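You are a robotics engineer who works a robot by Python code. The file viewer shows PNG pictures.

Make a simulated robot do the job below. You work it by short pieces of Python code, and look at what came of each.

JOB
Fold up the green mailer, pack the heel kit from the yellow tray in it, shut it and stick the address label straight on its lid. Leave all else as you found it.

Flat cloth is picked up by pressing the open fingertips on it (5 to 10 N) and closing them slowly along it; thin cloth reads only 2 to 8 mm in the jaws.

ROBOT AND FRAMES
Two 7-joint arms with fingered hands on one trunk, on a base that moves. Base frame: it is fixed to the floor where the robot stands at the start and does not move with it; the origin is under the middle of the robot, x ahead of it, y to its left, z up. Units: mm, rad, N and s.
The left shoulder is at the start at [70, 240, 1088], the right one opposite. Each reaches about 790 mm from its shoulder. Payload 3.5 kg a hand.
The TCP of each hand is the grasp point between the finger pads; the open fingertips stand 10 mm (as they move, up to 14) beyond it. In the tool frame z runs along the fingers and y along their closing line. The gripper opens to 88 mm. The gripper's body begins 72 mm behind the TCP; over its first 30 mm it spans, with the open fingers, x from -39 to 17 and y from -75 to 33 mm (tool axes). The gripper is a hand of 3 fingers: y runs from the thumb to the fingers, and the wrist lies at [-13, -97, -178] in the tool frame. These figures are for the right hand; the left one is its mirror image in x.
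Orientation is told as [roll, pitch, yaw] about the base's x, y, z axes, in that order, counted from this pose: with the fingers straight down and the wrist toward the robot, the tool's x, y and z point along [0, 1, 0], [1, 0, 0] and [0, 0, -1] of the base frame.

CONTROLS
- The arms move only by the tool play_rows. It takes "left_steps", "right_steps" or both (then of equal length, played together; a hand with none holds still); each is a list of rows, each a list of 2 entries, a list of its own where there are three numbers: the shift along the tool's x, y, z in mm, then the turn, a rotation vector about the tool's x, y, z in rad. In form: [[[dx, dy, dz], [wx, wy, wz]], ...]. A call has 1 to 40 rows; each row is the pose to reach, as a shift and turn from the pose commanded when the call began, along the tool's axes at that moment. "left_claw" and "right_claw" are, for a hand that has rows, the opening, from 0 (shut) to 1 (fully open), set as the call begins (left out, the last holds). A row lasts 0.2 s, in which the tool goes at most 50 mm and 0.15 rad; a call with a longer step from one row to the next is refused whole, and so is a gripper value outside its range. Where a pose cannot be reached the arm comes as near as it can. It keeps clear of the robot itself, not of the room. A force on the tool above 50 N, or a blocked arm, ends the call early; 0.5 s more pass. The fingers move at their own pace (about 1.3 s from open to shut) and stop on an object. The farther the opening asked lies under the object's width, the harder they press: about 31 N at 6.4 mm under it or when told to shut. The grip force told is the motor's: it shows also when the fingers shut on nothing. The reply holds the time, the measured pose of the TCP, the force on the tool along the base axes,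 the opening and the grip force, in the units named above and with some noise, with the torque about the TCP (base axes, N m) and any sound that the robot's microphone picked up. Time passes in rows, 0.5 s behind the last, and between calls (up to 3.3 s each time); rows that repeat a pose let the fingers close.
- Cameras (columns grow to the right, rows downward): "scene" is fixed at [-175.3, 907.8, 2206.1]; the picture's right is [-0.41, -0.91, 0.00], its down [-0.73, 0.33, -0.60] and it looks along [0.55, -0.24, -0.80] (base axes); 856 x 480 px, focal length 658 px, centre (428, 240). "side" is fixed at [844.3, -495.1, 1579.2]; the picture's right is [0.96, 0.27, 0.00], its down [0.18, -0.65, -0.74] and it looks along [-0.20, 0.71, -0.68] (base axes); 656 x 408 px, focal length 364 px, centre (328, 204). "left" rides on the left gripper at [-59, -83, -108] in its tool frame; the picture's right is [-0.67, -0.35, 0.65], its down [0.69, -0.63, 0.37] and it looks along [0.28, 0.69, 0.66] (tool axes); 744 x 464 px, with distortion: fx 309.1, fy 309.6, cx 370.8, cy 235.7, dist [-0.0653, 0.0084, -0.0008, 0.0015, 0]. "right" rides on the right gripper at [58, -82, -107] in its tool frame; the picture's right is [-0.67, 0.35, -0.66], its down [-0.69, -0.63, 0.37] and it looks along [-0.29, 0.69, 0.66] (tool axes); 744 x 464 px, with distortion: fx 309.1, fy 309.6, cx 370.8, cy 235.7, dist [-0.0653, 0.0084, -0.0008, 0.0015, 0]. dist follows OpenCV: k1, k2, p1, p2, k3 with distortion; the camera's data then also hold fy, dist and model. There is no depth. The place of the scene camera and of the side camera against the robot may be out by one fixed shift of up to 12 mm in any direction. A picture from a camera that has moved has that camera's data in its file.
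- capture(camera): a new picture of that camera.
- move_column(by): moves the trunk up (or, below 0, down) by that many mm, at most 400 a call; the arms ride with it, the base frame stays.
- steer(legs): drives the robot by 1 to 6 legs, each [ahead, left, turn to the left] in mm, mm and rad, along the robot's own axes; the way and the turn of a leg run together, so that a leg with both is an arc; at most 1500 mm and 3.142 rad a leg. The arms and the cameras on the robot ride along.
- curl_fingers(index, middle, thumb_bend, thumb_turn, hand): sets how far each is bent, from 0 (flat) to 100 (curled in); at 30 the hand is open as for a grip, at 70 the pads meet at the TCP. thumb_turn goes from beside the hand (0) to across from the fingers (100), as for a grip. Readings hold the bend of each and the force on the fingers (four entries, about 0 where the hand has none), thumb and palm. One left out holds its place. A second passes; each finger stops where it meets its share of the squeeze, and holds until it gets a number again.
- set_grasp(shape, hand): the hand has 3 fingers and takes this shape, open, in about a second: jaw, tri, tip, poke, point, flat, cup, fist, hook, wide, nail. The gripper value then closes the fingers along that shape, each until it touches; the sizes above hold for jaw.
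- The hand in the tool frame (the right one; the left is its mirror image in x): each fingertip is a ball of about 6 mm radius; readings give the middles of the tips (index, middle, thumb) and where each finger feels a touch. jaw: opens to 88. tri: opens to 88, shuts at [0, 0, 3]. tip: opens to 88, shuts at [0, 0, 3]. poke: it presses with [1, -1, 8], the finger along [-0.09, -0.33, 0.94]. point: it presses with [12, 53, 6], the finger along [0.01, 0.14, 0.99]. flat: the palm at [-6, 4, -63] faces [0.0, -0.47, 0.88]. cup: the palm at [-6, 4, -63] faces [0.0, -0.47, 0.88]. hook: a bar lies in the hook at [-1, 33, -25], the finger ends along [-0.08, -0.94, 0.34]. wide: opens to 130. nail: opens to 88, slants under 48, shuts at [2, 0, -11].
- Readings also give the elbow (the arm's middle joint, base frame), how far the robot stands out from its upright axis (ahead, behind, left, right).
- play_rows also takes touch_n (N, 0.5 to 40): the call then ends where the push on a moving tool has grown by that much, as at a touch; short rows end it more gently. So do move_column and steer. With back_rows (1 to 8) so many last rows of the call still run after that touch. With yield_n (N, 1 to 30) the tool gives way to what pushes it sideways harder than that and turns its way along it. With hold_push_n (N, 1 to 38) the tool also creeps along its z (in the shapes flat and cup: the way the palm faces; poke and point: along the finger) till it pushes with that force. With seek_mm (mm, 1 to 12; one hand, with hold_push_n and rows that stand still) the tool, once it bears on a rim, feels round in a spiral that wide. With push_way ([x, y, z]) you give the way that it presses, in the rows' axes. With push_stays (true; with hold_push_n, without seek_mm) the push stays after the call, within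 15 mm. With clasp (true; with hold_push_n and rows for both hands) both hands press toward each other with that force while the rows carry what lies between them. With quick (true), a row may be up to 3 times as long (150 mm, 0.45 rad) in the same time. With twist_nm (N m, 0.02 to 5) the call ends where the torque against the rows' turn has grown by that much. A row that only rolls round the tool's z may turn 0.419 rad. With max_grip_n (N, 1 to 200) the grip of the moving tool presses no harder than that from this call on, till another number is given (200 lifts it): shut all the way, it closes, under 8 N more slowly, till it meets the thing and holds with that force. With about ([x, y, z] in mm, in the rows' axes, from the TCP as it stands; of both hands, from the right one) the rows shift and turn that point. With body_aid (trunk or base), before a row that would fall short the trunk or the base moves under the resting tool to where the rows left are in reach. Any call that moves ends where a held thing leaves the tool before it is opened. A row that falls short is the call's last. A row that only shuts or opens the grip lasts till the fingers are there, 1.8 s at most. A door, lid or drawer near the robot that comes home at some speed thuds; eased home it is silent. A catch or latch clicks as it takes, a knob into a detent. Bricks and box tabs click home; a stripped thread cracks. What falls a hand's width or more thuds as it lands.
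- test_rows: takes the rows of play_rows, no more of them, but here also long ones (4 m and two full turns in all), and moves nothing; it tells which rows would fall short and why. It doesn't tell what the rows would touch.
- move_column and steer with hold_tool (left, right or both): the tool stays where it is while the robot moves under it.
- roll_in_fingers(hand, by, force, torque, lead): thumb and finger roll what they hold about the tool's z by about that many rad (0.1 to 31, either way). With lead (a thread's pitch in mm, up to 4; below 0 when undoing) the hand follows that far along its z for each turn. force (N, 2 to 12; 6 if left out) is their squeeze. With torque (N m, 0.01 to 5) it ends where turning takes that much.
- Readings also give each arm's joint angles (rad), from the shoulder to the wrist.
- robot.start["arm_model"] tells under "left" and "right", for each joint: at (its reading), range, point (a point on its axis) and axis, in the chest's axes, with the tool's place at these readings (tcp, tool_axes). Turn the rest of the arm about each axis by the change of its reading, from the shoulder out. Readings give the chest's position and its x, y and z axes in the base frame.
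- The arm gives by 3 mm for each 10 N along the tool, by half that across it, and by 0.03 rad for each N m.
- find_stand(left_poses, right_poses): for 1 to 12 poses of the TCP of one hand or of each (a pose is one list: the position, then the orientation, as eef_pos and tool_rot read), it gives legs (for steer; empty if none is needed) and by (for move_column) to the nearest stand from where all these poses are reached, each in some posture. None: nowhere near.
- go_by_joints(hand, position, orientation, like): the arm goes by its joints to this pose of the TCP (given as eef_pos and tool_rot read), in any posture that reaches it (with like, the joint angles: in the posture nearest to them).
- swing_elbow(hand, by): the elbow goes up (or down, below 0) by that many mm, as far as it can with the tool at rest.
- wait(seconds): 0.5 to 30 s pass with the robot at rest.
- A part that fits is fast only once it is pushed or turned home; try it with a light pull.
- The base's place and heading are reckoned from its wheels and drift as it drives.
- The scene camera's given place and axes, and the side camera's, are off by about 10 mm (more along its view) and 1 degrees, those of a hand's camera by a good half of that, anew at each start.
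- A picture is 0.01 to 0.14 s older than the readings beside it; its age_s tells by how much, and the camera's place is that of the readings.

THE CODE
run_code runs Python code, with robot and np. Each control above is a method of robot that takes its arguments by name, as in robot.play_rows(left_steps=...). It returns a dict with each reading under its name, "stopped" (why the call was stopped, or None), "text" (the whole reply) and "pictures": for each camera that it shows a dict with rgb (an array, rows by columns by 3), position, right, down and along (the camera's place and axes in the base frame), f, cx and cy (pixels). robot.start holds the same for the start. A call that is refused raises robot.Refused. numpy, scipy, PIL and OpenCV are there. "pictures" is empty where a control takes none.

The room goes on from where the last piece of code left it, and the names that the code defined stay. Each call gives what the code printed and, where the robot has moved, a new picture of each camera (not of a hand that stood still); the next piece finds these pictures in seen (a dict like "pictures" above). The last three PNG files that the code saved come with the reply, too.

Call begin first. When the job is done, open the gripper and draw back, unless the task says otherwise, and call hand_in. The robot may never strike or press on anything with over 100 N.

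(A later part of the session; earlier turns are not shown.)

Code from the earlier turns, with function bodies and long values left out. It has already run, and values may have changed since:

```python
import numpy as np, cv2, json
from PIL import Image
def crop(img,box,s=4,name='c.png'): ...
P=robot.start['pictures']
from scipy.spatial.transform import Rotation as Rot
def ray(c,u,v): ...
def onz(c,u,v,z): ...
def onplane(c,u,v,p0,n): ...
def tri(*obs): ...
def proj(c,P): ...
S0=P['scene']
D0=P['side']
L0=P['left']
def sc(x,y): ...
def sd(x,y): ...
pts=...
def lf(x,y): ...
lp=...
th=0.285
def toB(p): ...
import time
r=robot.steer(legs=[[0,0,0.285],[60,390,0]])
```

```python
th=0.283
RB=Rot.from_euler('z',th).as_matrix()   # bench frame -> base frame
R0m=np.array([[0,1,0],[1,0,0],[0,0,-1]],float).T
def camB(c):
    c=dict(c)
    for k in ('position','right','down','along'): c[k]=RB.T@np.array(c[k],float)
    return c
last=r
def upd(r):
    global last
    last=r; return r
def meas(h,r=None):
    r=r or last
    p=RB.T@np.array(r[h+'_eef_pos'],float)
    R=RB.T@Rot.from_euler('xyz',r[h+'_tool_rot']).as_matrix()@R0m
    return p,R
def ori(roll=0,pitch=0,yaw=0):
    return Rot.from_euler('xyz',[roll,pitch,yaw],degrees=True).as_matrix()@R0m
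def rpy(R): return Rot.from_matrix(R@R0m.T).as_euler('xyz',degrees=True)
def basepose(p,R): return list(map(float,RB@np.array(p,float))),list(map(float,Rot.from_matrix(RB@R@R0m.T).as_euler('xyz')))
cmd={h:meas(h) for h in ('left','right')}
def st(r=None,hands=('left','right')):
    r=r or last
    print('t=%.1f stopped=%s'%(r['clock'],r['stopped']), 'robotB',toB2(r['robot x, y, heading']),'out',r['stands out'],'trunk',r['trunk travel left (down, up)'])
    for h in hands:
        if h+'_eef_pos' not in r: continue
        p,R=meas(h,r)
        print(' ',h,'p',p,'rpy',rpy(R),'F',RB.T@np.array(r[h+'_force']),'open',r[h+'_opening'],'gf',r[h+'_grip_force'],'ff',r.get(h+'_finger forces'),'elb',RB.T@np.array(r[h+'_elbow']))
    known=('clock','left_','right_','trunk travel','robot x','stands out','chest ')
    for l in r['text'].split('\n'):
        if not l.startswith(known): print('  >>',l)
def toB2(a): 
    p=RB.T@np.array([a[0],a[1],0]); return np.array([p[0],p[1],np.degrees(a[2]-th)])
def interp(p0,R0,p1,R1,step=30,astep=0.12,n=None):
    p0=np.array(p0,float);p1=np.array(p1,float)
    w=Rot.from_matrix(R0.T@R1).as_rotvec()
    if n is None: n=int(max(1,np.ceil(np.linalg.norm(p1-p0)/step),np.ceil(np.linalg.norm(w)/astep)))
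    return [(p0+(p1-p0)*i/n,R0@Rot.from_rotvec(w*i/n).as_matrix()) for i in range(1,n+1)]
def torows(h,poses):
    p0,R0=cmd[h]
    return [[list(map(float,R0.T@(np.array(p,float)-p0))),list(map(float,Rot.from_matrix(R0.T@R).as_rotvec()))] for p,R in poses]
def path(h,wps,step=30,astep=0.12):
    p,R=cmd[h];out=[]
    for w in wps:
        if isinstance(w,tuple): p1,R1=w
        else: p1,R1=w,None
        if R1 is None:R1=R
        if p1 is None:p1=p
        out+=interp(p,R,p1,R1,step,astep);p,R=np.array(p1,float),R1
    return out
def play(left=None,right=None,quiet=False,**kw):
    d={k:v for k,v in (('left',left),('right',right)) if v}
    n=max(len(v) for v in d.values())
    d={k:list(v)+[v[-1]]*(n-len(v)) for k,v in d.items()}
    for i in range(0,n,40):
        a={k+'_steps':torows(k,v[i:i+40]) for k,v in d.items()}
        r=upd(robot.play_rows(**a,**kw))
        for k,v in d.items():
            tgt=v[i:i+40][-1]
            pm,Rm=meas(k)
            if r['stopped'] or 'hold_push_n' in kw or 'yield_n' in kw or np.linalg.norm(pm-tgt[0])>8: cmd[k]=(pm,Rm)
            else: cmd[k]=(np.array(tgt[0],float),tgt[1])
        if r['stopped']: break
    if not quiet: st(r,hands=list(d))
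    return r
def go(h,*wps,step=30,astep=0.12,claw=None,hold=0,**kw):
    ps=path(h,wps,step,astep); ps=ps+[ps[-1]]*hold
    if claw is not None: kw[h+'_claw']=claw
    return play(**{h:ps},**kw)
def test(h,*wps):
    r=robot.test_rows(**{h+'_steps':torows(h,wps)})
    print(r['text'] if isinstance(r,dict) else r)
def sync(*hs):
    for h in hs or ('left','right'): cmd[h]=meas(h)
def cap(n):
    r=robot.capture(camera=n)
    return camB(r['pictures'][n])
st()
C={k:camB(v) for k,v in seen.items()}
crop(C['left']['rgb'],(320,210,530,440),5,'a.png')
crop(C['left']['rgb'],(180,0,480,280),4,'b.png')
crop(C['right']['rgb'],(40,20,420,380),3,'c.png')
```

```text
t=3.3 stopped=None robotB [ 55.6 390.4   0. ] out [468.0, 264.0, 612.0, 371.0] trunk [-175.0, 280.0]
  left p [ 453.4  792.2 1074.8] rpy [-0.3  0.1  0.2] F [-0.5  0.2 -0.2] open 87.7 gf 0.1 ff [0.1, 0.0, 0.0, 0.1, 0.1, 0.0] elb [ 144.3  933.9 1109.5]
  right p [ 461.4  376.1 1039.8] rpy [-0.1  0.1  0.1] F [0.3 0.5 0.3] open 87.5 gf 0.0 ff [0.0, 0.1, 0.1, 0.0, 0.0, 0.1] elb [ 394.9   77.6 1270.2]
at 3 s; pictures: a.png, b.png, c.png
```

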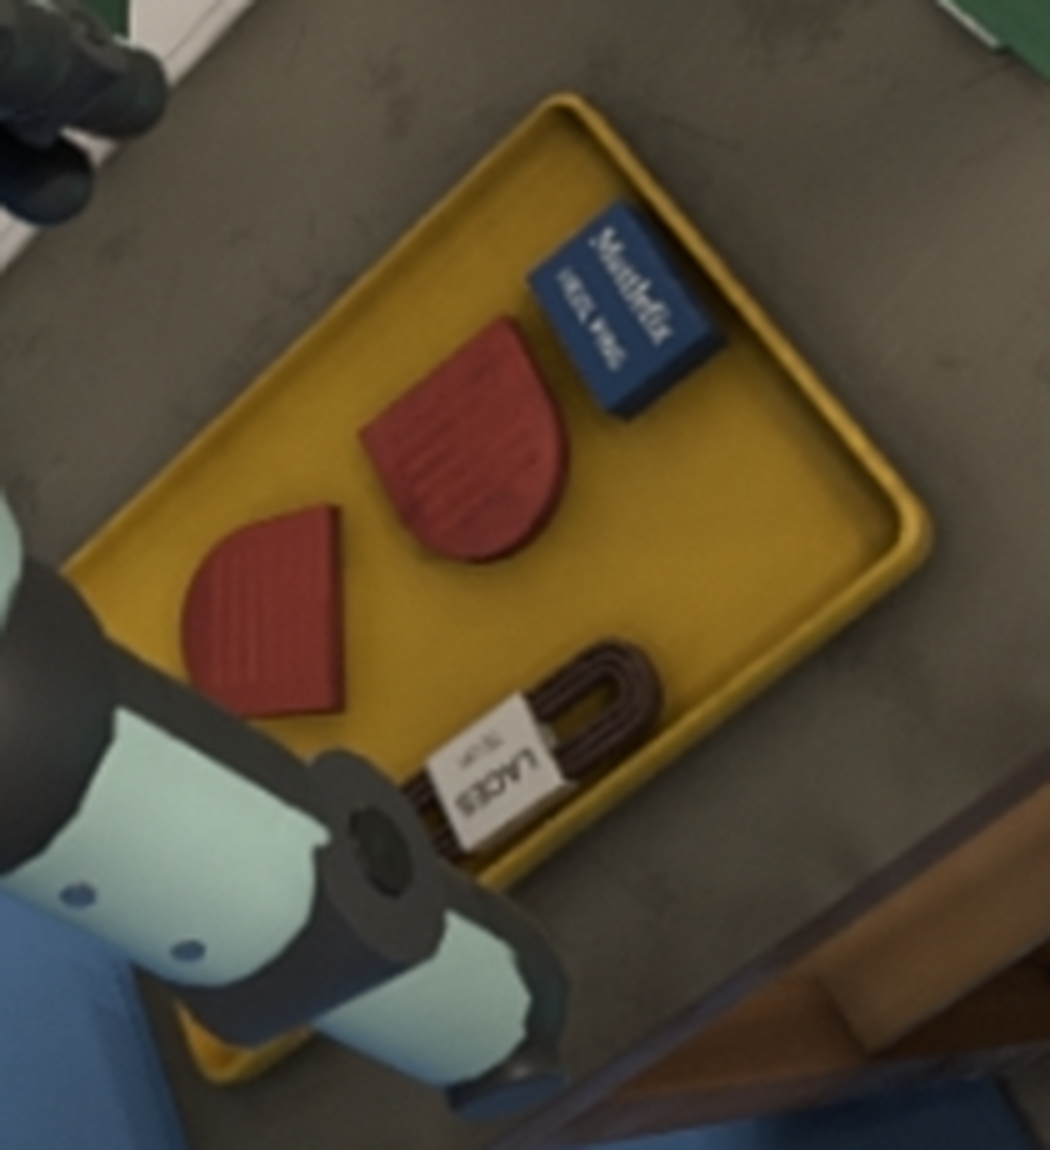

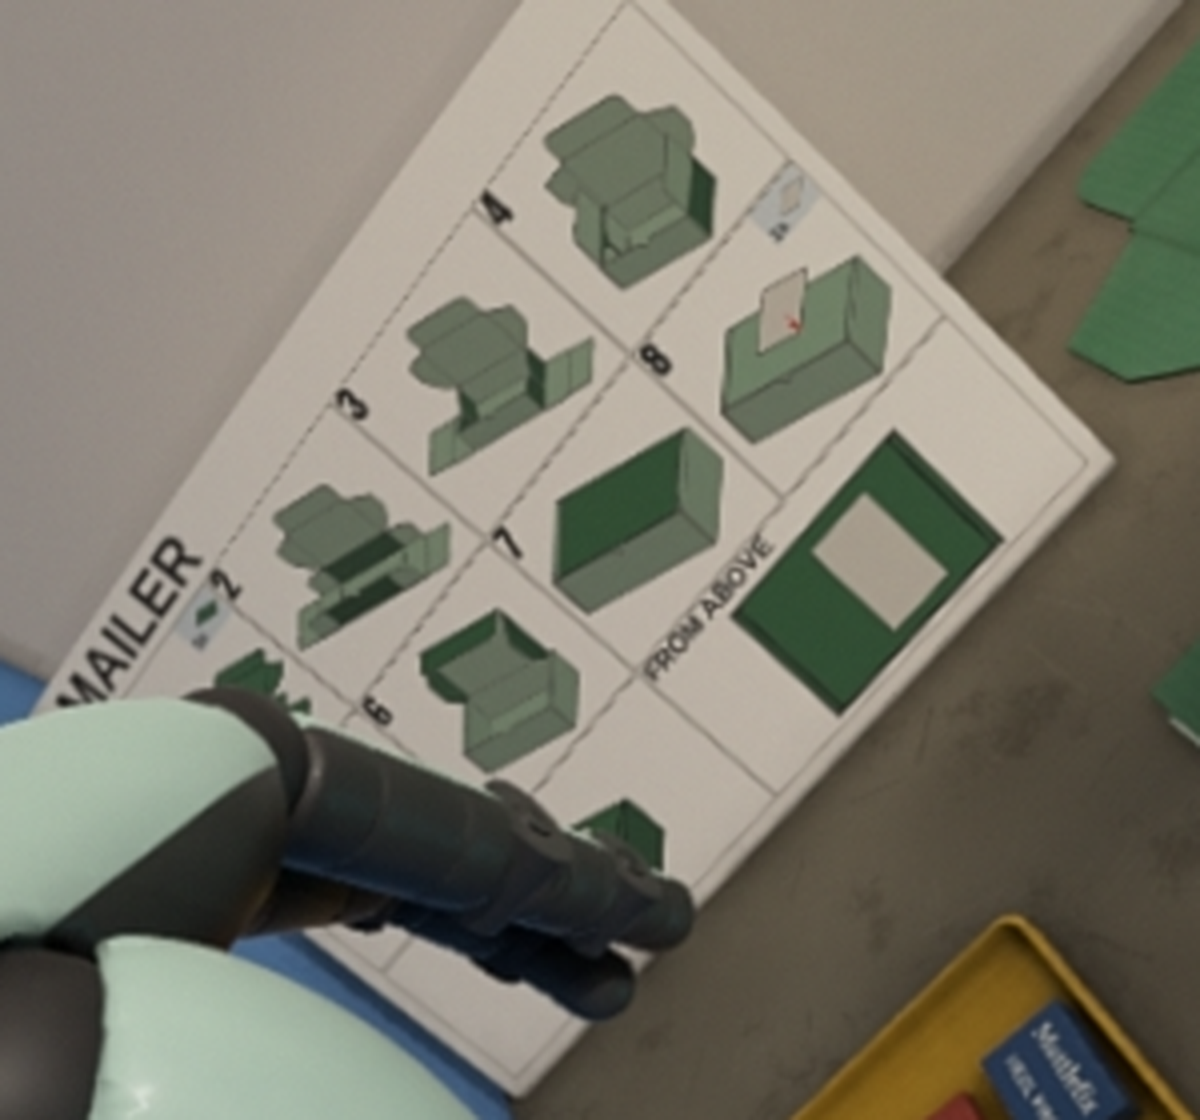

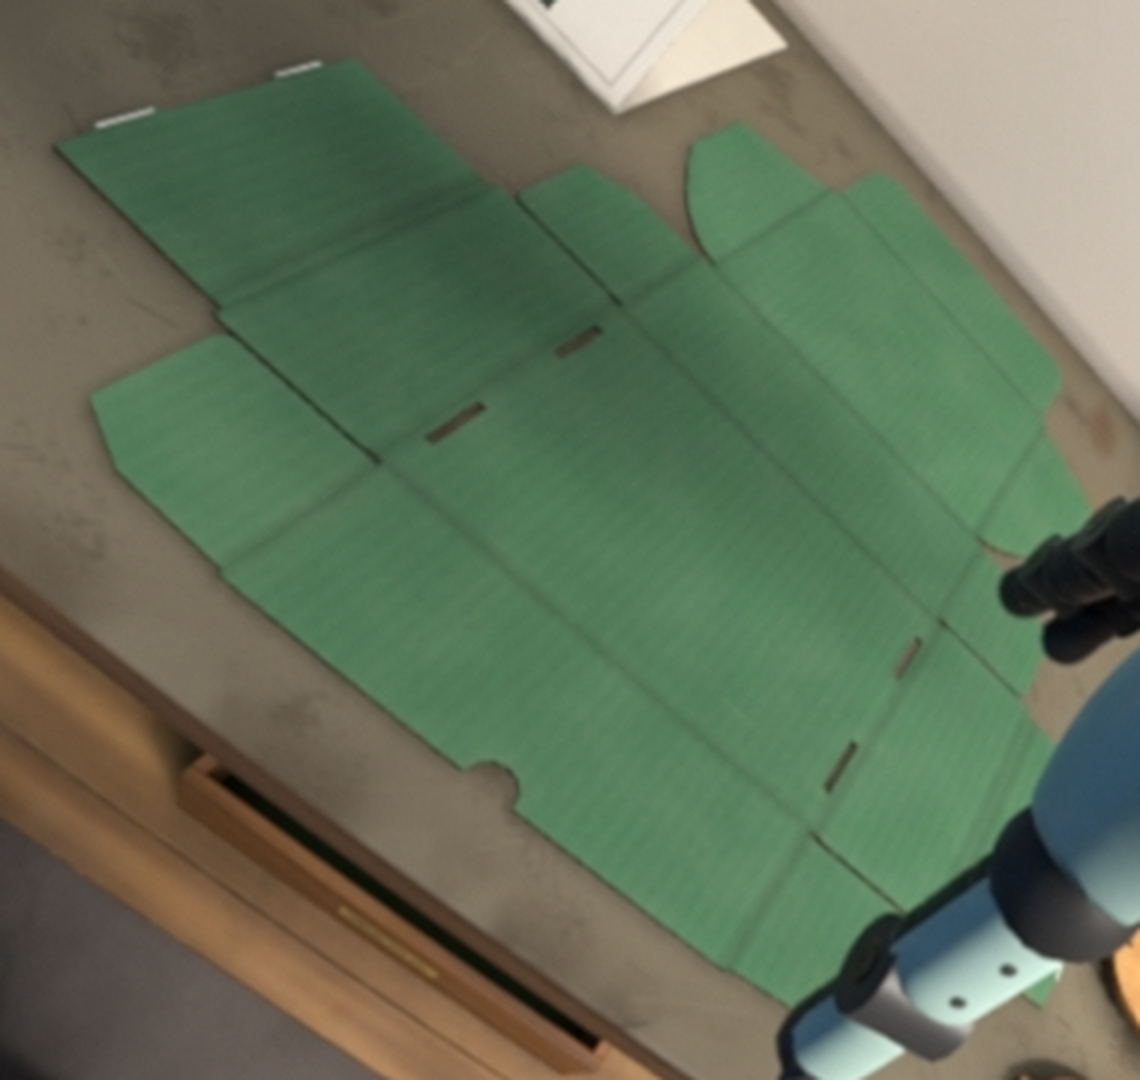

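```python
def ortho(c,z,x0,x1,y0,y1,s=2,name=None,grid=50):
    # top view: X' up, Y' to the left
    W=int((y1-y0)*s);H=int((x1-x0)*s)
    uu,vv=np.meshgrid(np.arange(W),np.arange(H))
    X=x1-(vv+.5)/s;Y=y1-(uu+.5)/s
    Pw=np.stack([X,Y,np.full_like(X,z)],-1).reshape(-1,3)
    q=proj(c,Pw)
    rel=Pw-c['position'];zz=rel@c['along'];bad=(zz<=0)|(np.linalg.norm(rel,axis=1)>zz*2.2)
    q[bad]=-100
    q=q.reshape(H,W,2).astype(np.float32)
    im=cv2.remap(np.asarray(c['rgb']).astype(np.uint8),q[...,0],q[...,1],cv2.INTER_CUBIC)
    if grid:
        im=im.copy()
        for x in range(int(np.ceil(x0/grid))*grid,int(x1)+1,grid):
            v=int((x1-x)*s);cv2.putText(im,str(x),(2,v-2),0,.4,(255,255,0),1)
            for y in range(int(np.ceil(y0/grid))*grid,int(y1)+1,grid):
                u=int((y1-y)*s);cv2.drawMarker(im,(u,v),(255,255,0),cv2.MARKER_CROSS,7,1)
        for y in range(int(np.ceil(y0/grid))*grid,int(y1)+1,grid):
            cv2.putText(im,str(y),(int((y1-y)*s)+2,12),0,.4,(255,255,0),1)
    if name: Image.fromarray(im).save(name)
    return im
views=[]
def snap(h):
    rr=robot.capture(camera=h)
    c=camB(rr['pictures'][h]); c['hand']=h
    c['tool']=meas(h,rr) if h+'_eef_pos' in rr else meas(h)
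    views.append(c); return c
rr=robot.capture(camera='right');print(rr.keys())
v0=snap('right');v1=snap('left')
go('right',([520,300,1010],ori(0,15,0)),hold=2)
v2=snap('right')
go('left',([520,600,1010],ori(0,15,0)),hold=2)
v3=snap('left')
ortho(v2,802,440,1060,130,760,2,'a.png');ortho(v3,802,440,1060,130,760,2,'b.png');ortho(v0,802,440,1060,130,760,2,'c.png')
```

```text
dict_keys(['stopped', 'text', 'taken', 'pictures'])
t=5.4 stopped=None robotB [ 55.6 390.3   0. ] out [533.0, 264.0, 608.0, 447.0] trunk [-175.0, 280.0]
  right p [ 520.4  299.6 1011.1] rpy [ 0.  14.9 -0.2] F [ 0.6 -0.5 -0.1] open 87.5 gf 0.1 ff [0.1, 0.1, 0.1, 0.0, 0.1, 0.0] elb [ 387.    10.5 1230. ]
  >> right joints allow a turn about the tool's z of: [5.411, -0.698]
t=8.4 stopped=None robotB [ 55.6 390.3   0. ] out [533.0, 264.0, 483.0, 447.0] trunk [-175.0, 280.0]
  left p [ 517.2  596.9 1012.7] rpy [ 0.4 15.1 -0.1] F [ 0.7  0.1 -0.6] open 87.5 gf 0.0 ff [0.0, 0.1, 0.0, 0.0, 0.0, 0.0] elb [ 265.3  800.9 1296.6]
  >> left joints allow a turn about the tool's z of: [1.222, -0.524]
at 8 s; pictures: scene, right, left, side, a.png, b.png, c.png
```

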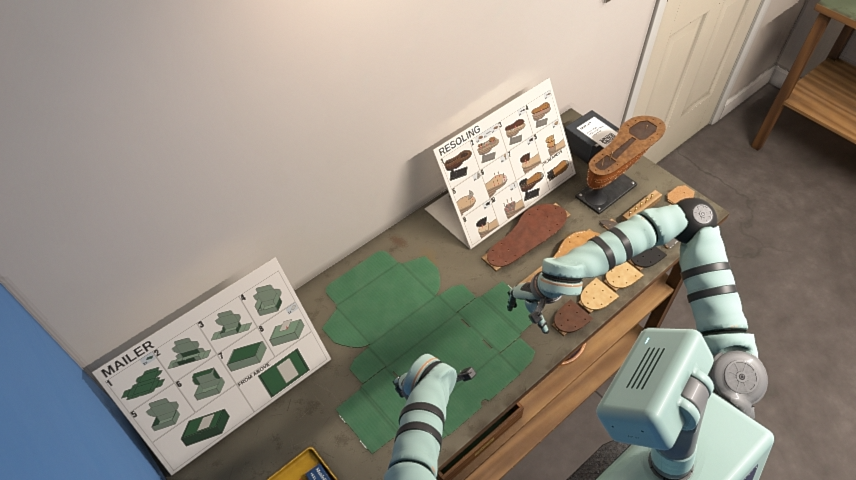

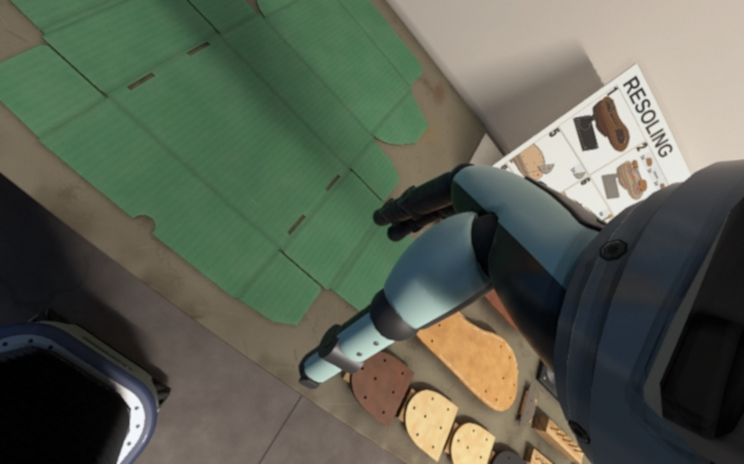

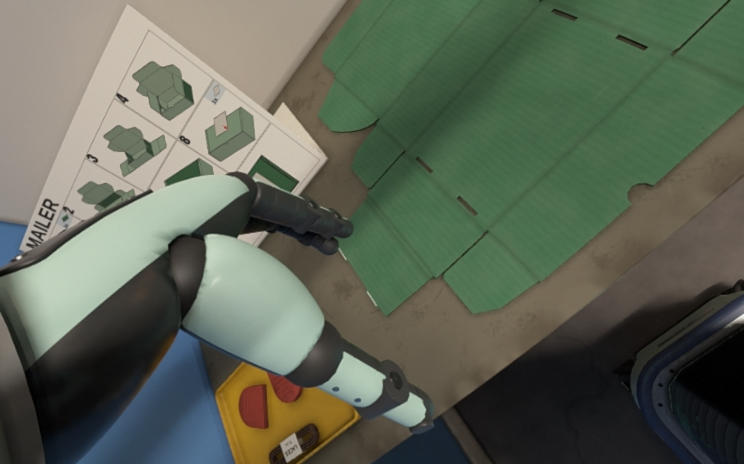

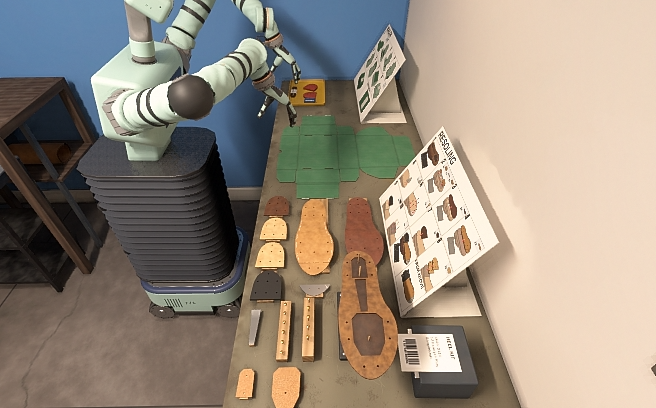

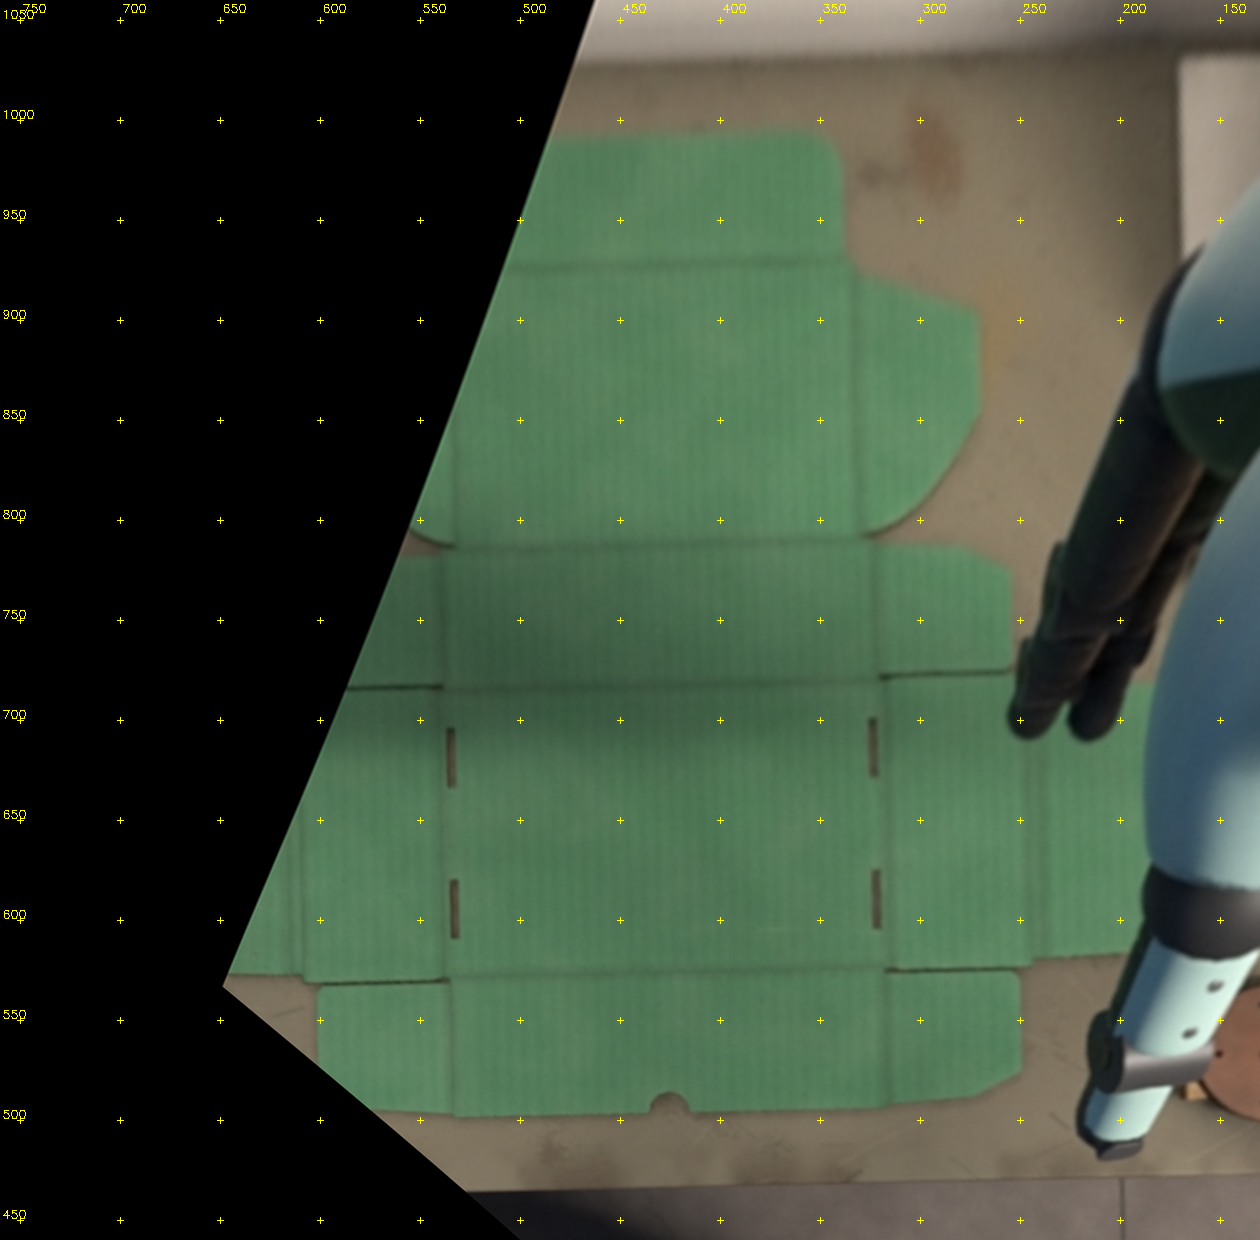

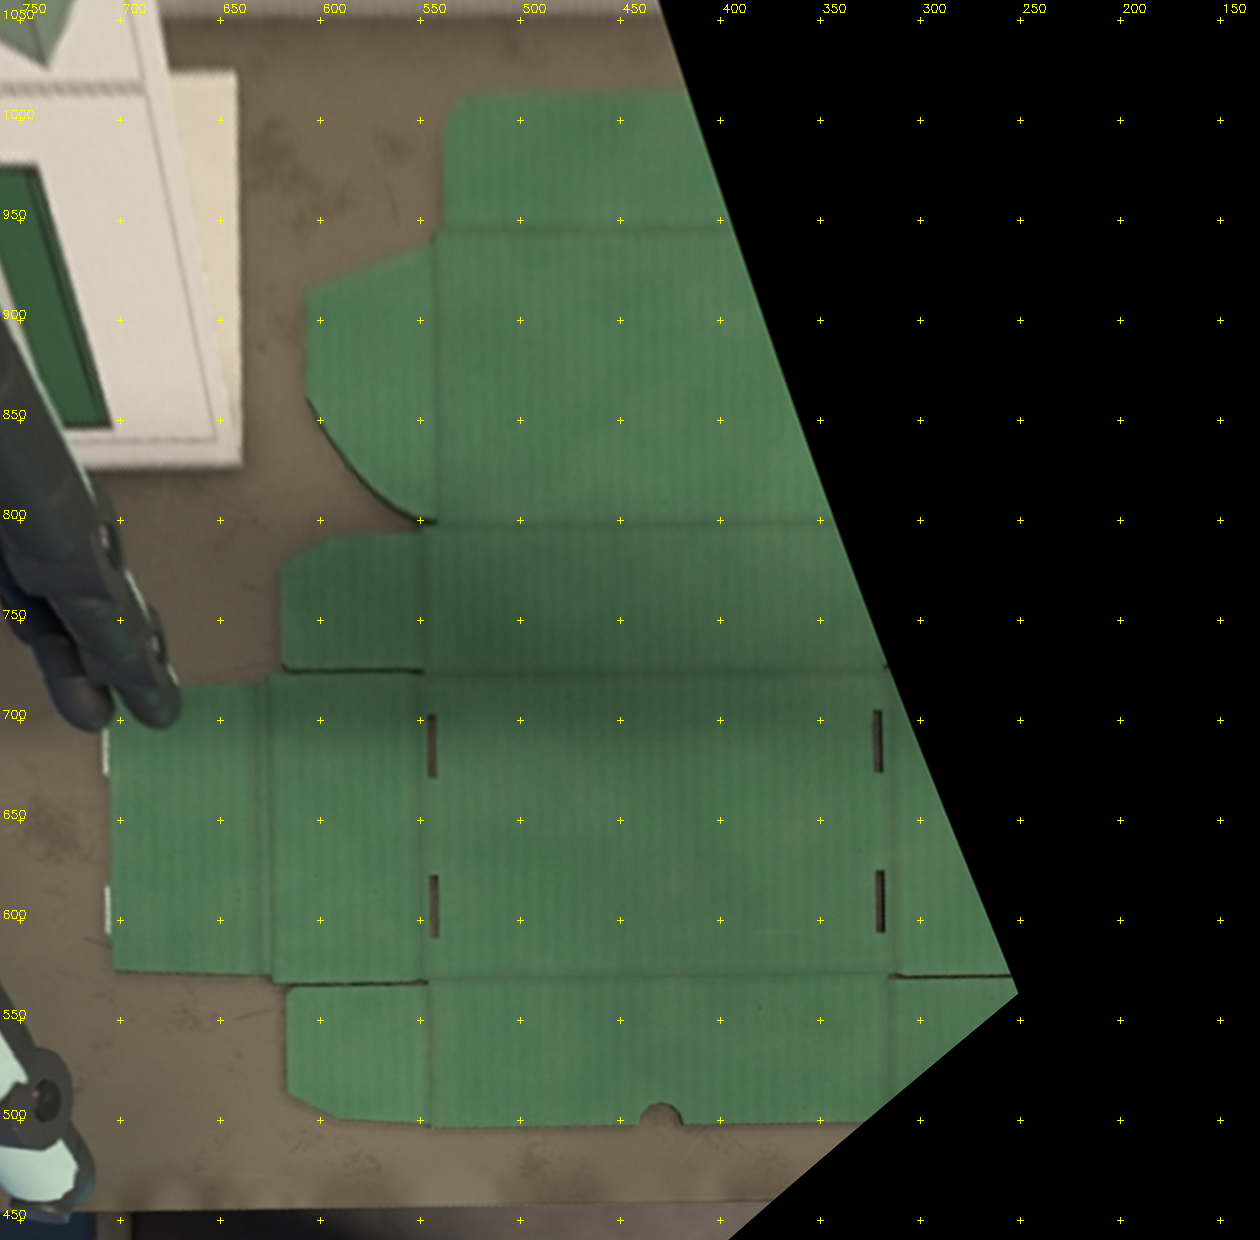

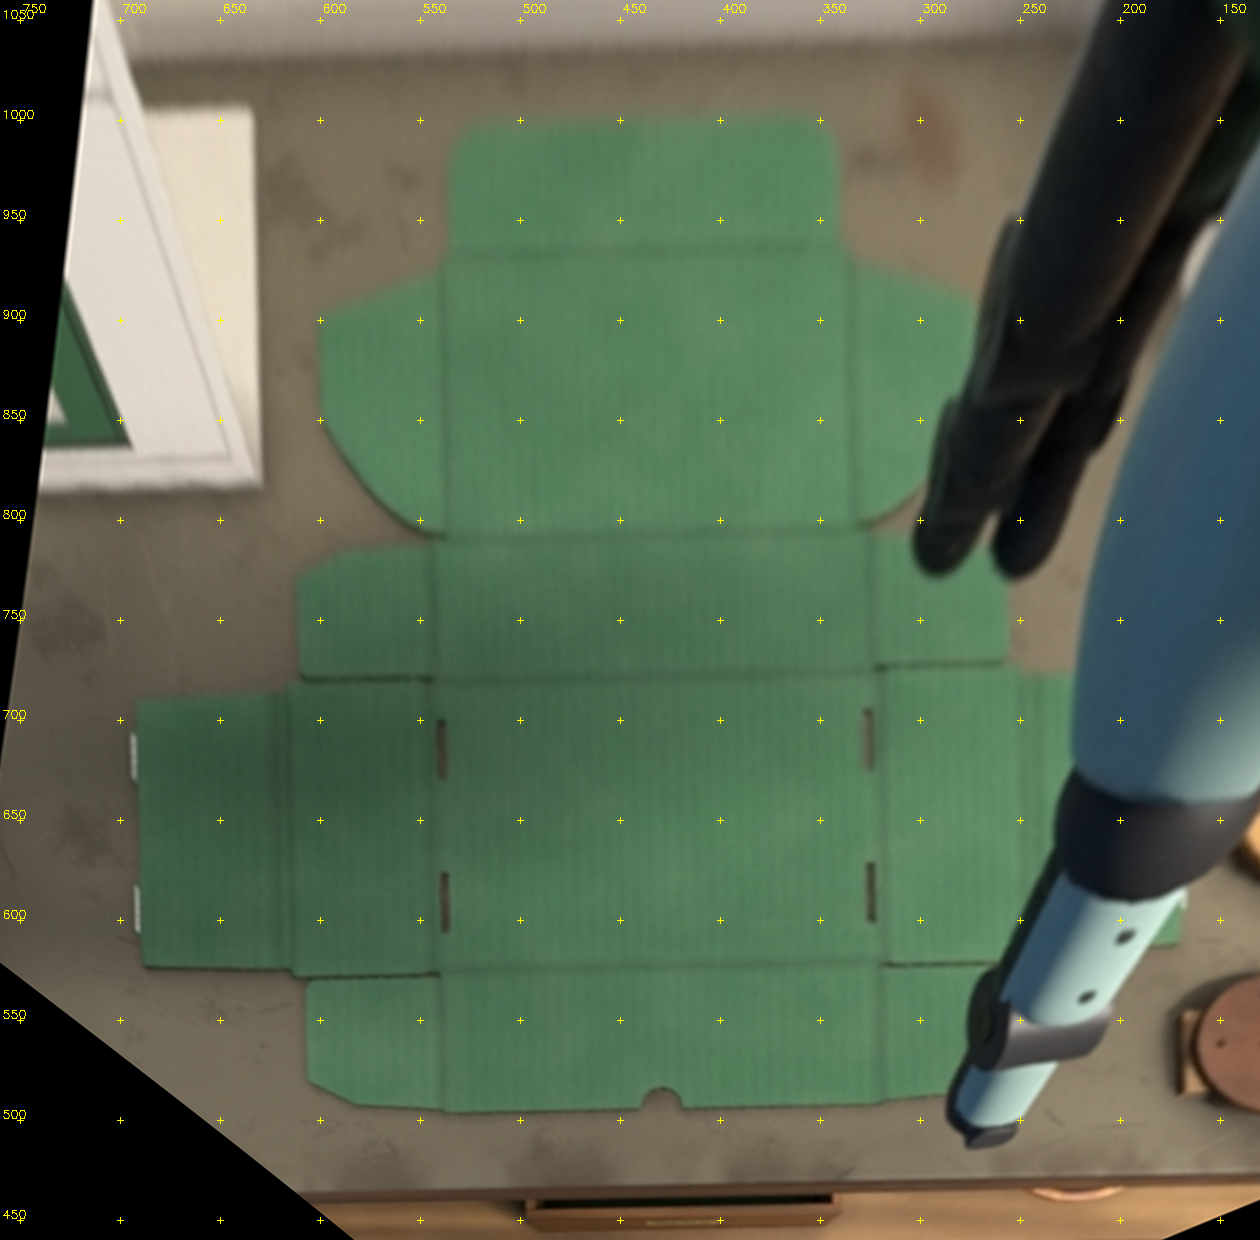

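```python
AM=robot.start['arm_model']
def chestB(r=None):
    r=r or last
    return RB.T@np.array(r['chest position'],float),RB.T@np.array(r['chest axes'],float).T
def fk(h,q,ch=None):
    m=AM[h];R=np.eye(3);t=np.zeros(3);pts=[];axs=[]
    for i in range(7):
        p=np.array(m['point'][i]);a=np.array(m['axis'][i]);a=a/np.linalg.norm(a)
        pts.append(R@p+t);axs.append(R@a)
        Ri=Rot.from_rotvec(a*(q[i]-m['at'][i])).as_matrix()
        t=R@(p-Ri@p)+t;R=R@Ri
    p=R@np.array(m['tcp'])+t;Rt=R@np.array(m['tool_axes']).T
    cp,cR=ch or chestB()
    return cp+cR@p,cR@Rt,np.array(pts)@cR.T+cp,np.array(axs)@cR.T
for h in ('left','right'):
    p,R,pts_,ax=fk(h,last[h+'_joint angles']);print(h,last[h+'_joint angles'],p,rpy(R),meas(h)[0]);print(pts_)
print(chestB())
for u,v in [(163,400),(135,365),(55,322)]:
    print([onz(v2,u,v,z)[:2] for z in (100,200,300)])
print('drawer',tri((v0,40+185/3,20+768/3),(camB(S0),400+365/3,200+622/3)))
r=upd(robot.set_grasp(shape='nail',hand='right'));print(r['text'])
go('right',([560,380,980],ori(0,0,0)),claw=0.3,hold=4)
print(last['right_fingertips'],last['right_bend'])
a=snap('left');b=snap('right')
```

```text
left [-0.438, 2.515, 0.833, 1.998, 2.224, -1.152, 1.319] [ 513.6  595.1 1016.1] [ 0.4 14.9 -0.1] [ 517.2  596.9 1012.7]
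[[ 129.   563.3 1087.4]
 [ 120.9  630.2 1091. ]
 [ 157.4  684.7 1153.1]
 [ 267.6  797.5 1296. ]
 [ 345.3  743.1 1281. ]
 [ 465.7  606.7 1212.8]
 [ 486.4  606.9 1161.9]]
right [2.053, 1.086, -1.449, 2.051, -2.077, 1.682, -2.222] [ 517.6  295.4 1013.6] [ 0.1 14.8 -0.1] [ 519.8  297.9 1011.4]
[[ 129.6  217.3 1087. ]
 [ 152.7  158.6 1110.6]
 [ 217.9  106.4 1145. ]
 [ 387.1    7.5 1227.7]
 [ 431.4   92.7 1229.5]
 [ 469.1  282.4 1210.2]
 [ 489.9  282.5 1159.4]]
(array([  93.2,  391.8, 1094.2]), array([[ 1. , -0. ,  0.2],
       [ 0. ,  1. ,  0. ],
       [-0.2, -0. ,  1. ]]))
[array([265.1, 203.6]), array([284.7, 218.4]), array([304.2, 233.2])]
[array([296.2, 320. ]), array([312.8, 323.5]), array([329.3, 327.1])]
[array([273.8, 531.7]), array([292.5, 514.9]), array([311.2, 498. ])]
drawer (array([379.7, 460.6, 999.4]), array([30.2, 30.2]))
clock: 9.3
left_eef_pos: [330.1, 717.8, 1012.6]
left_tool_rot: [0.007, 0.263, 0.282]
left_force: [-0.5, 0.2, -0.9]
left_ft_torque: [0.04, 0.02, -0.02]
left_opening: 87.5
left_grip_force: 0.0
left_shape: jaw
left_bend: [30.0, 30.0, 30.0, 97.0]
left_finger forces: [0.1, 0.0, 0.1, 0.0, 0.0, 0.0]
left_fingertips: [[-5.0, 49.3, 2.1], [9.3, 49.6, 2.4], [-1.0, -50.0, 1.2]]
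left_joint angles: [-0.44, 2.515, 0.833, 1.998, 2.224, -1.152, 1.318]
left_elbow: [31.1, 843.1, 1296.6]
right_eef_pos: [416.1, 431.2, 1011.3]
right_tool_rot: [0.002, 0.26, 0.28]
right_force: [-0.6, 0.7, 0.2]
right_ft_torque: [-0.04, 0.01, 0.02]
right_opening: 87.8
right_grip_force: 0.0
right_shape: nail
right_bend: [30.0, 92.0, 33.0, 97.0]
right_finger forces: [0.1, 0.1, 0.0, 0.0, 0.0, 0.0]
right_fingertips: [[0.3, 48.8, 1.5], [-6.7, -3.1, -38.4], [0.8, -48.6, 1.0]]
right_joint angles: [2.053, 1.086, -1.449, 2.051, -2.077, 1.682, -2.222]
right_elbow: [368.7, 118.2, 1230.0]
trunk travel left (down, up): [-175.0, 280.0]
robot x, y, heading: [-55.6, 390.3, 0.283]
stands out: [530.0, 264.0, 483.0, 447.0]
chest position: [-19.8, 402.3, 1094.2]
chest axes: [[0.9384, 0.2748, -0.2095], [-0.2811, 0.9597, -0.0003], [0.201, 0.0592, 0.9778]]
t=11.4 stopped=None robotB [ 55.6 390.3   0. ] out [555.0, 264.0, 483.0, 367.0] trunk [-175.0, 280.0]
  right p [559.1 378.5 981.6] rpy [0.2 0.2 0.2] F [-0.1  0.2 -0.3] open 25.9 gf 0.1 ff [0.0, 0.0, 0.1, 0.0, 0.0, 0.0] elb [ 424.6   84.5 1220.9]
  >> right joints allow a turn about the tool's z of: [5.585, -0.873]
[[2.1, 19.4, -12.0], [-7.0, -3.1, -38.7], [1.2, -20.7, -10.2]] [70.0, 93.0, 50.0, 100.0]
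at 11 s; pictures: scene, right, side
```

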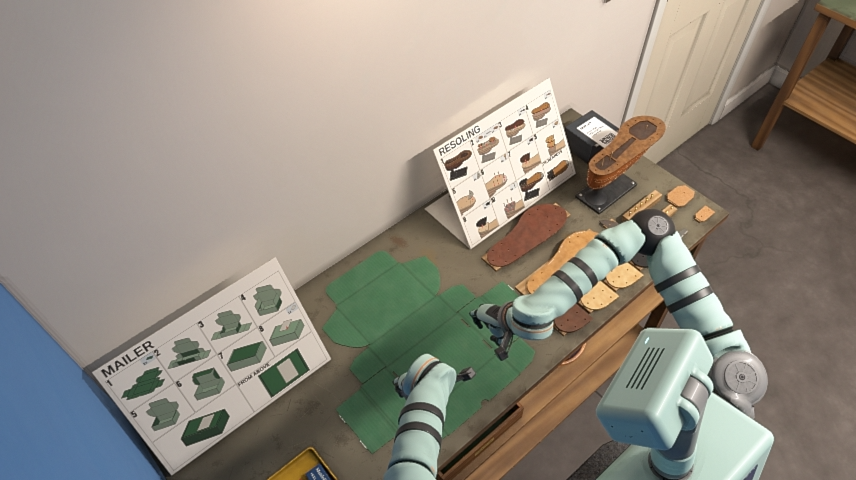

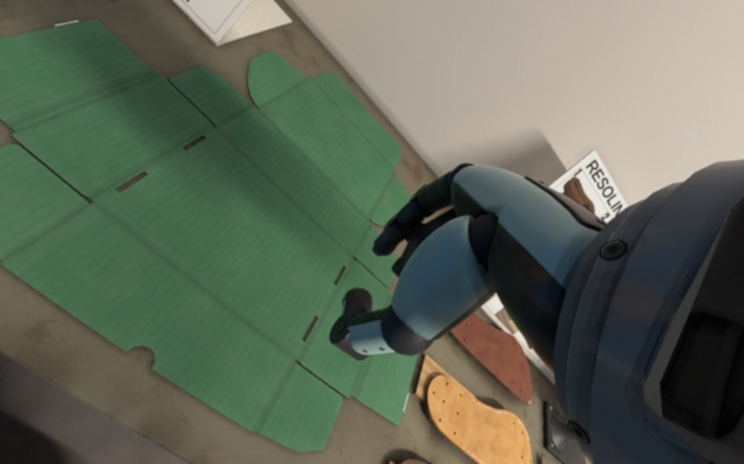

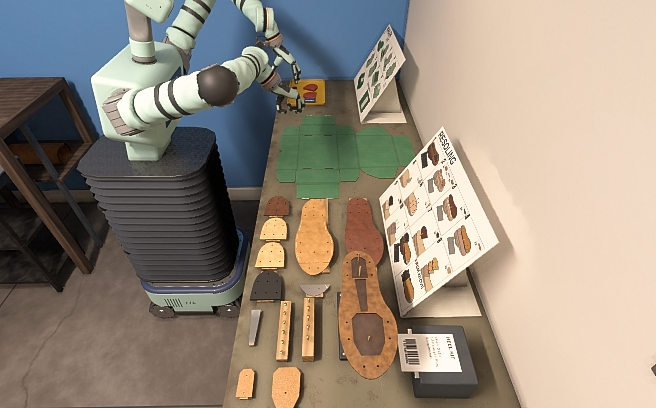

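```python
from scipy.optimize import least_squares
def ik(h,p,R,q0,ch=None,w=0.3):
    lo,hi=np.array(AM[h]['range']).T;q0=np.clip(np.array(q0,float),lo+.01,hi-.01)
    def f(q):
        pp,RR,_,_=fk(h,q,ch)
        return np.r_[pp-p,200*Rot.from_matrix(RR@R.T).as_rotvec(),w*(q-q0)]
    s=least_squares(f,q0,bounds=(lo,hi),max_nfev=60)
    return s.x,np.linalg.norm(s.fun[:6])
def iks(h,p,R,n=12,ch=None,seed=0):
    lo,hi=np.array(AM[h]['range']).T;rg=np.random.default_rng(seed);out=[]
    for i in range(n):
        q,e=ik(h,np.array(p,float),R,lo+(hi-lo)*rg.uniform(.1,.9,7),ch)
        if e<2: out.append((np.min(np.minimum(q-lo,hi-q)),q,fk(h,q,ch)[2][3]))
    out.sort(key=lambda x:-x[0]);return out
np.set_printoptions(precision=2,suppress=True,linewidth=160)
t0=time.time()
for o in iks('left',[600,520,830],ori(0,0,0),20): print(o)
print(time.time()-t0)
np.set_printoptions(precision=1,suppress=True,linewidth=160)
Image.fromarray(a['rgb']).save('a.png')
crop(b['rgb'],(300,150,540,380),5,'b.png')
```

```text
(np.float64(0.5827449451896787), array([ 0.72,  0.29, -0.31,  1.93,  0.88, -2.14,  1.3 ]), array([316.45, 680.32, 846.73]))
(np.float64(0.5780072015248094), array([ 0.8 ,  0.48, -0.46,  1.94,  1.  , -2.07,  1.46]), array([335.24, 725.01, 875.87]))
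(np.float64(0.5573786311291806), array([ 1.21,  0.91, -1.09,  1.96,  1.17, -1.66,  1.81]), array([ 387.64,  795.73, 1014.14]))
(np.float64(0.5555833260834566), array([ 1.92,  0.93, -1.98,  1.96,  1.13, -1.1 ,  2.12]), array([ 418.88,  750.95, 1174.63]))
(np.float64(0.5358465333044742), array([ 1.95,  0.92, -2.03,  1.96,  1.12, -1.07,  2.14]), array([ 419.62,  744.71, 1182.84]))
(np.float64(0.4162833110915577), array([ 0.67,  0.01, -0.1 ,  1.93,  0.64, -2.15,  1.  ]), array([292.56, 608.17, 827.35]))
(np.float64(0.30177958008675576), array([ 2.08,  0.85, -2.2 ,  1.95, -2.56,  0.94, -1.42]), array([ 421.07,  718.87, 1210.57]))
(np.float64(0.3017255635060545), array([ 2.08,  0.85, -2.2 ,  1.95, -2.56,  0.94, -1.42]), array([ 421.07,  718.91, 1210.51]))
(np.float64(0.29906381744125154), array([ 0.66, -0.1 , -0.02,  1.93,  0.53, -2.12,  0.86]), array([283.94, 576.5 , 827.09]))
(np.float64(0.20540975660572292), array([ 1.8 ,  0.97, -1.83,  1.96, -2.66,  1.21, -1.75]), array([ 415.95,  767.19, 1148.87]))
(np.float64(0.1325183216388064), array([ 1.63,  0.99, -1.61,  1.96, -2.73,  1.34, -1.91]), array([ 410.13,  783.63, 1112.06]))
(np.float64(6.006306563222097e-14), array([ 0.7 , -0.4 ,  0.23,  1.93,  2.06,  1.97,  2.33]), array([267.32, 497.  , 847.61]))
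(np.float64(2.6201263381153694e-14), array([ 1.38,  0.96, -1.29,  1.96, -2.86,  1.53, -2.15]), array([ 398.24,  795.85, 1055.07]))
(np.float64(4.440892098500626e-16), array([ 1.38,  0.96, -1.29,  1.96, -2.86,  1.53, -2.15]), array([ 398.24,  795.85, 1055.07]))
2.7854666709899902
at 11 s; pictures: a.png, b.png
```

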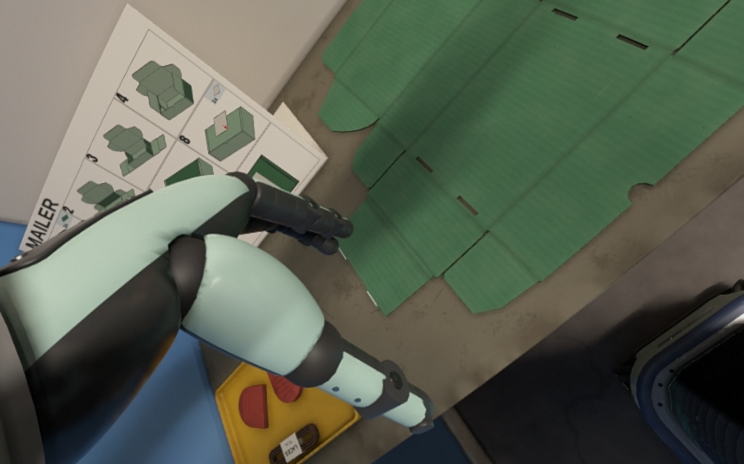

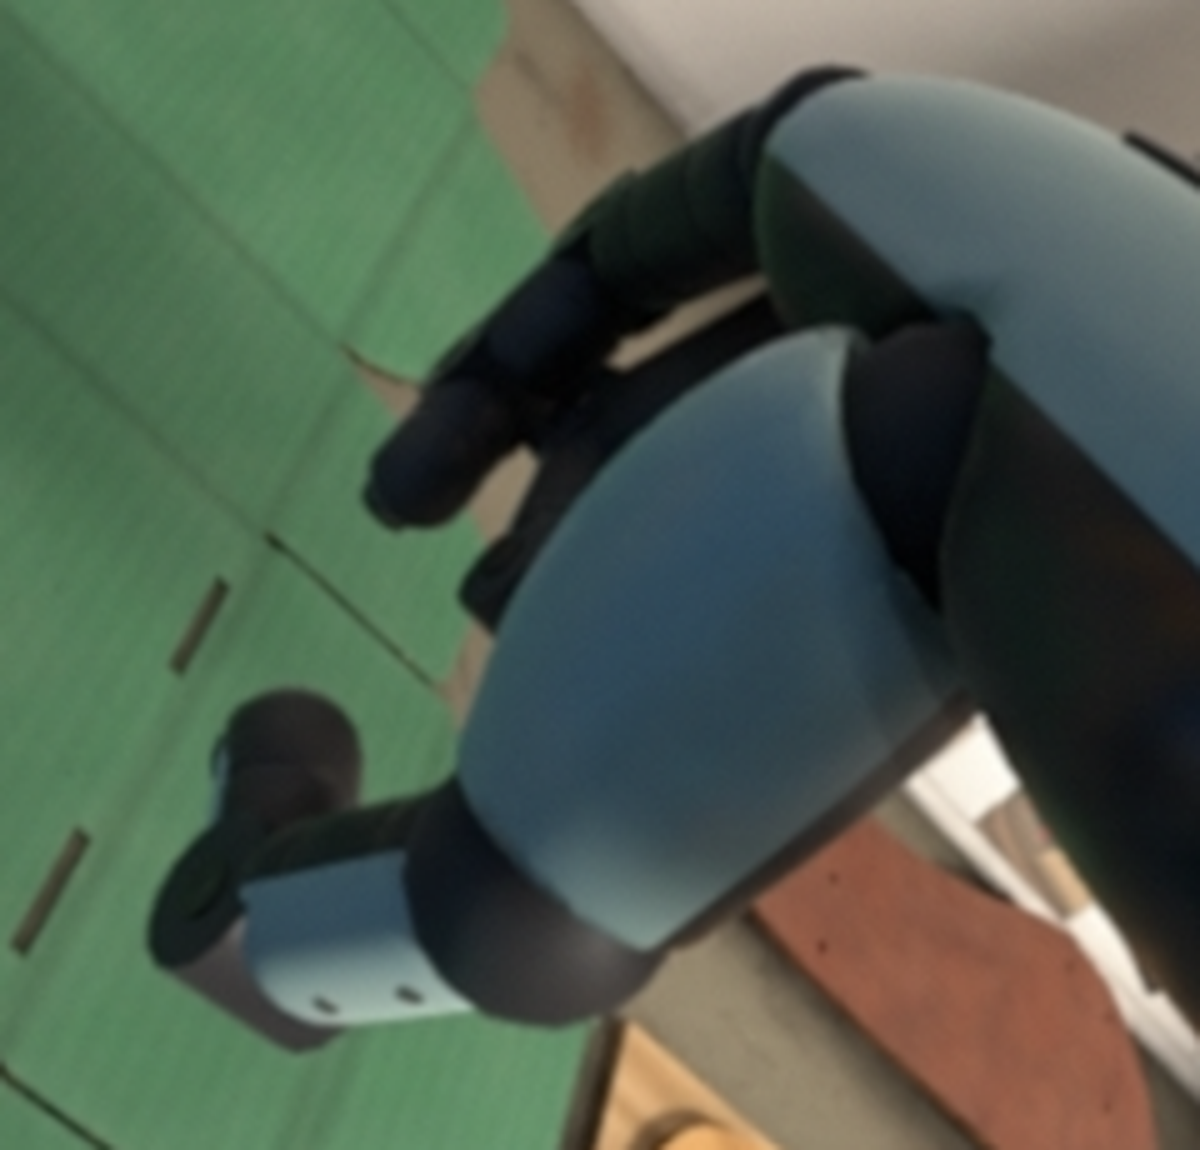

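```python
go('right',([540,230,1000],ori(0,0,0)))
q,e=ik('left',np.array([480,620,1030.]),ori(0,0,0),[1.92,0.93,-1.98,1.96,1.13,-1.1,2.12]);print(np.round(q,2).tolist(),e,fk('left',q)[2][3])
pp,oo=basepose([480,620,1030.],ori(0,0,0))
r=upd(robot.go_by_joints(hand='left',position=pp,orientation=oo,like=list(map(float,q))));sync('left');st();print(r['left_joint angles'])
```

```text
t=13.2 stopped=None robotB [ 55.6 390.3   0. ] out [536.0, 264.0, 483.0, 515.0] trunk [-175.0, 280.0]
  right p [ 540.   226.1 1000.7] rpy [0.2 0.2 0.2] F [-1.3 -0.4  0. ] open 25.2 gf 0.1 ff [0.0, 0.0, 0.1, 0.1, 0.0, 0.0] elb [ 334.8  -51.4 1218.3]
  >> right joints allow a turn about the tool's z of: [5.76, -0.698]
[2.34, 1.68, -1.81, 2.46, 1.79, -1.42, 1.72] 0.0007977257976810546 [ 242.7  881.5 1238.1]
t=17.3 stopped=None robotB [ 55.6 390.3   0. ] out [536.0, 264.0, 561.0, 515.0] trunk [-175.0, 280.0]
  left p [ 480.2  621.  1031. ] rpy [-0.1  0.2  0.3] F [ 0.4 -0.5  0.2] open 87.5 gf 0.1 ff [0.0, 0.0, 0.1, 0.0, 0.1, 0.0] elb [ 244.9  885.6 1230.3]
  right p [ 540.   226.1 1000.5] rpy [0.2 0.2 0.2] F [ 0.4 -0.5 -0.8] open 25.2 gf 0.0 ff [0.1, 0.0, 0.0, 0.0, 0.0, 0.1] elb [ 337.6  -53.5 1220.8]
[2.227, 1.677, -1.667, 2.466, 1.817, -1.47, 1.745]
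at 17 s; pictures: scene, right, left, side
```

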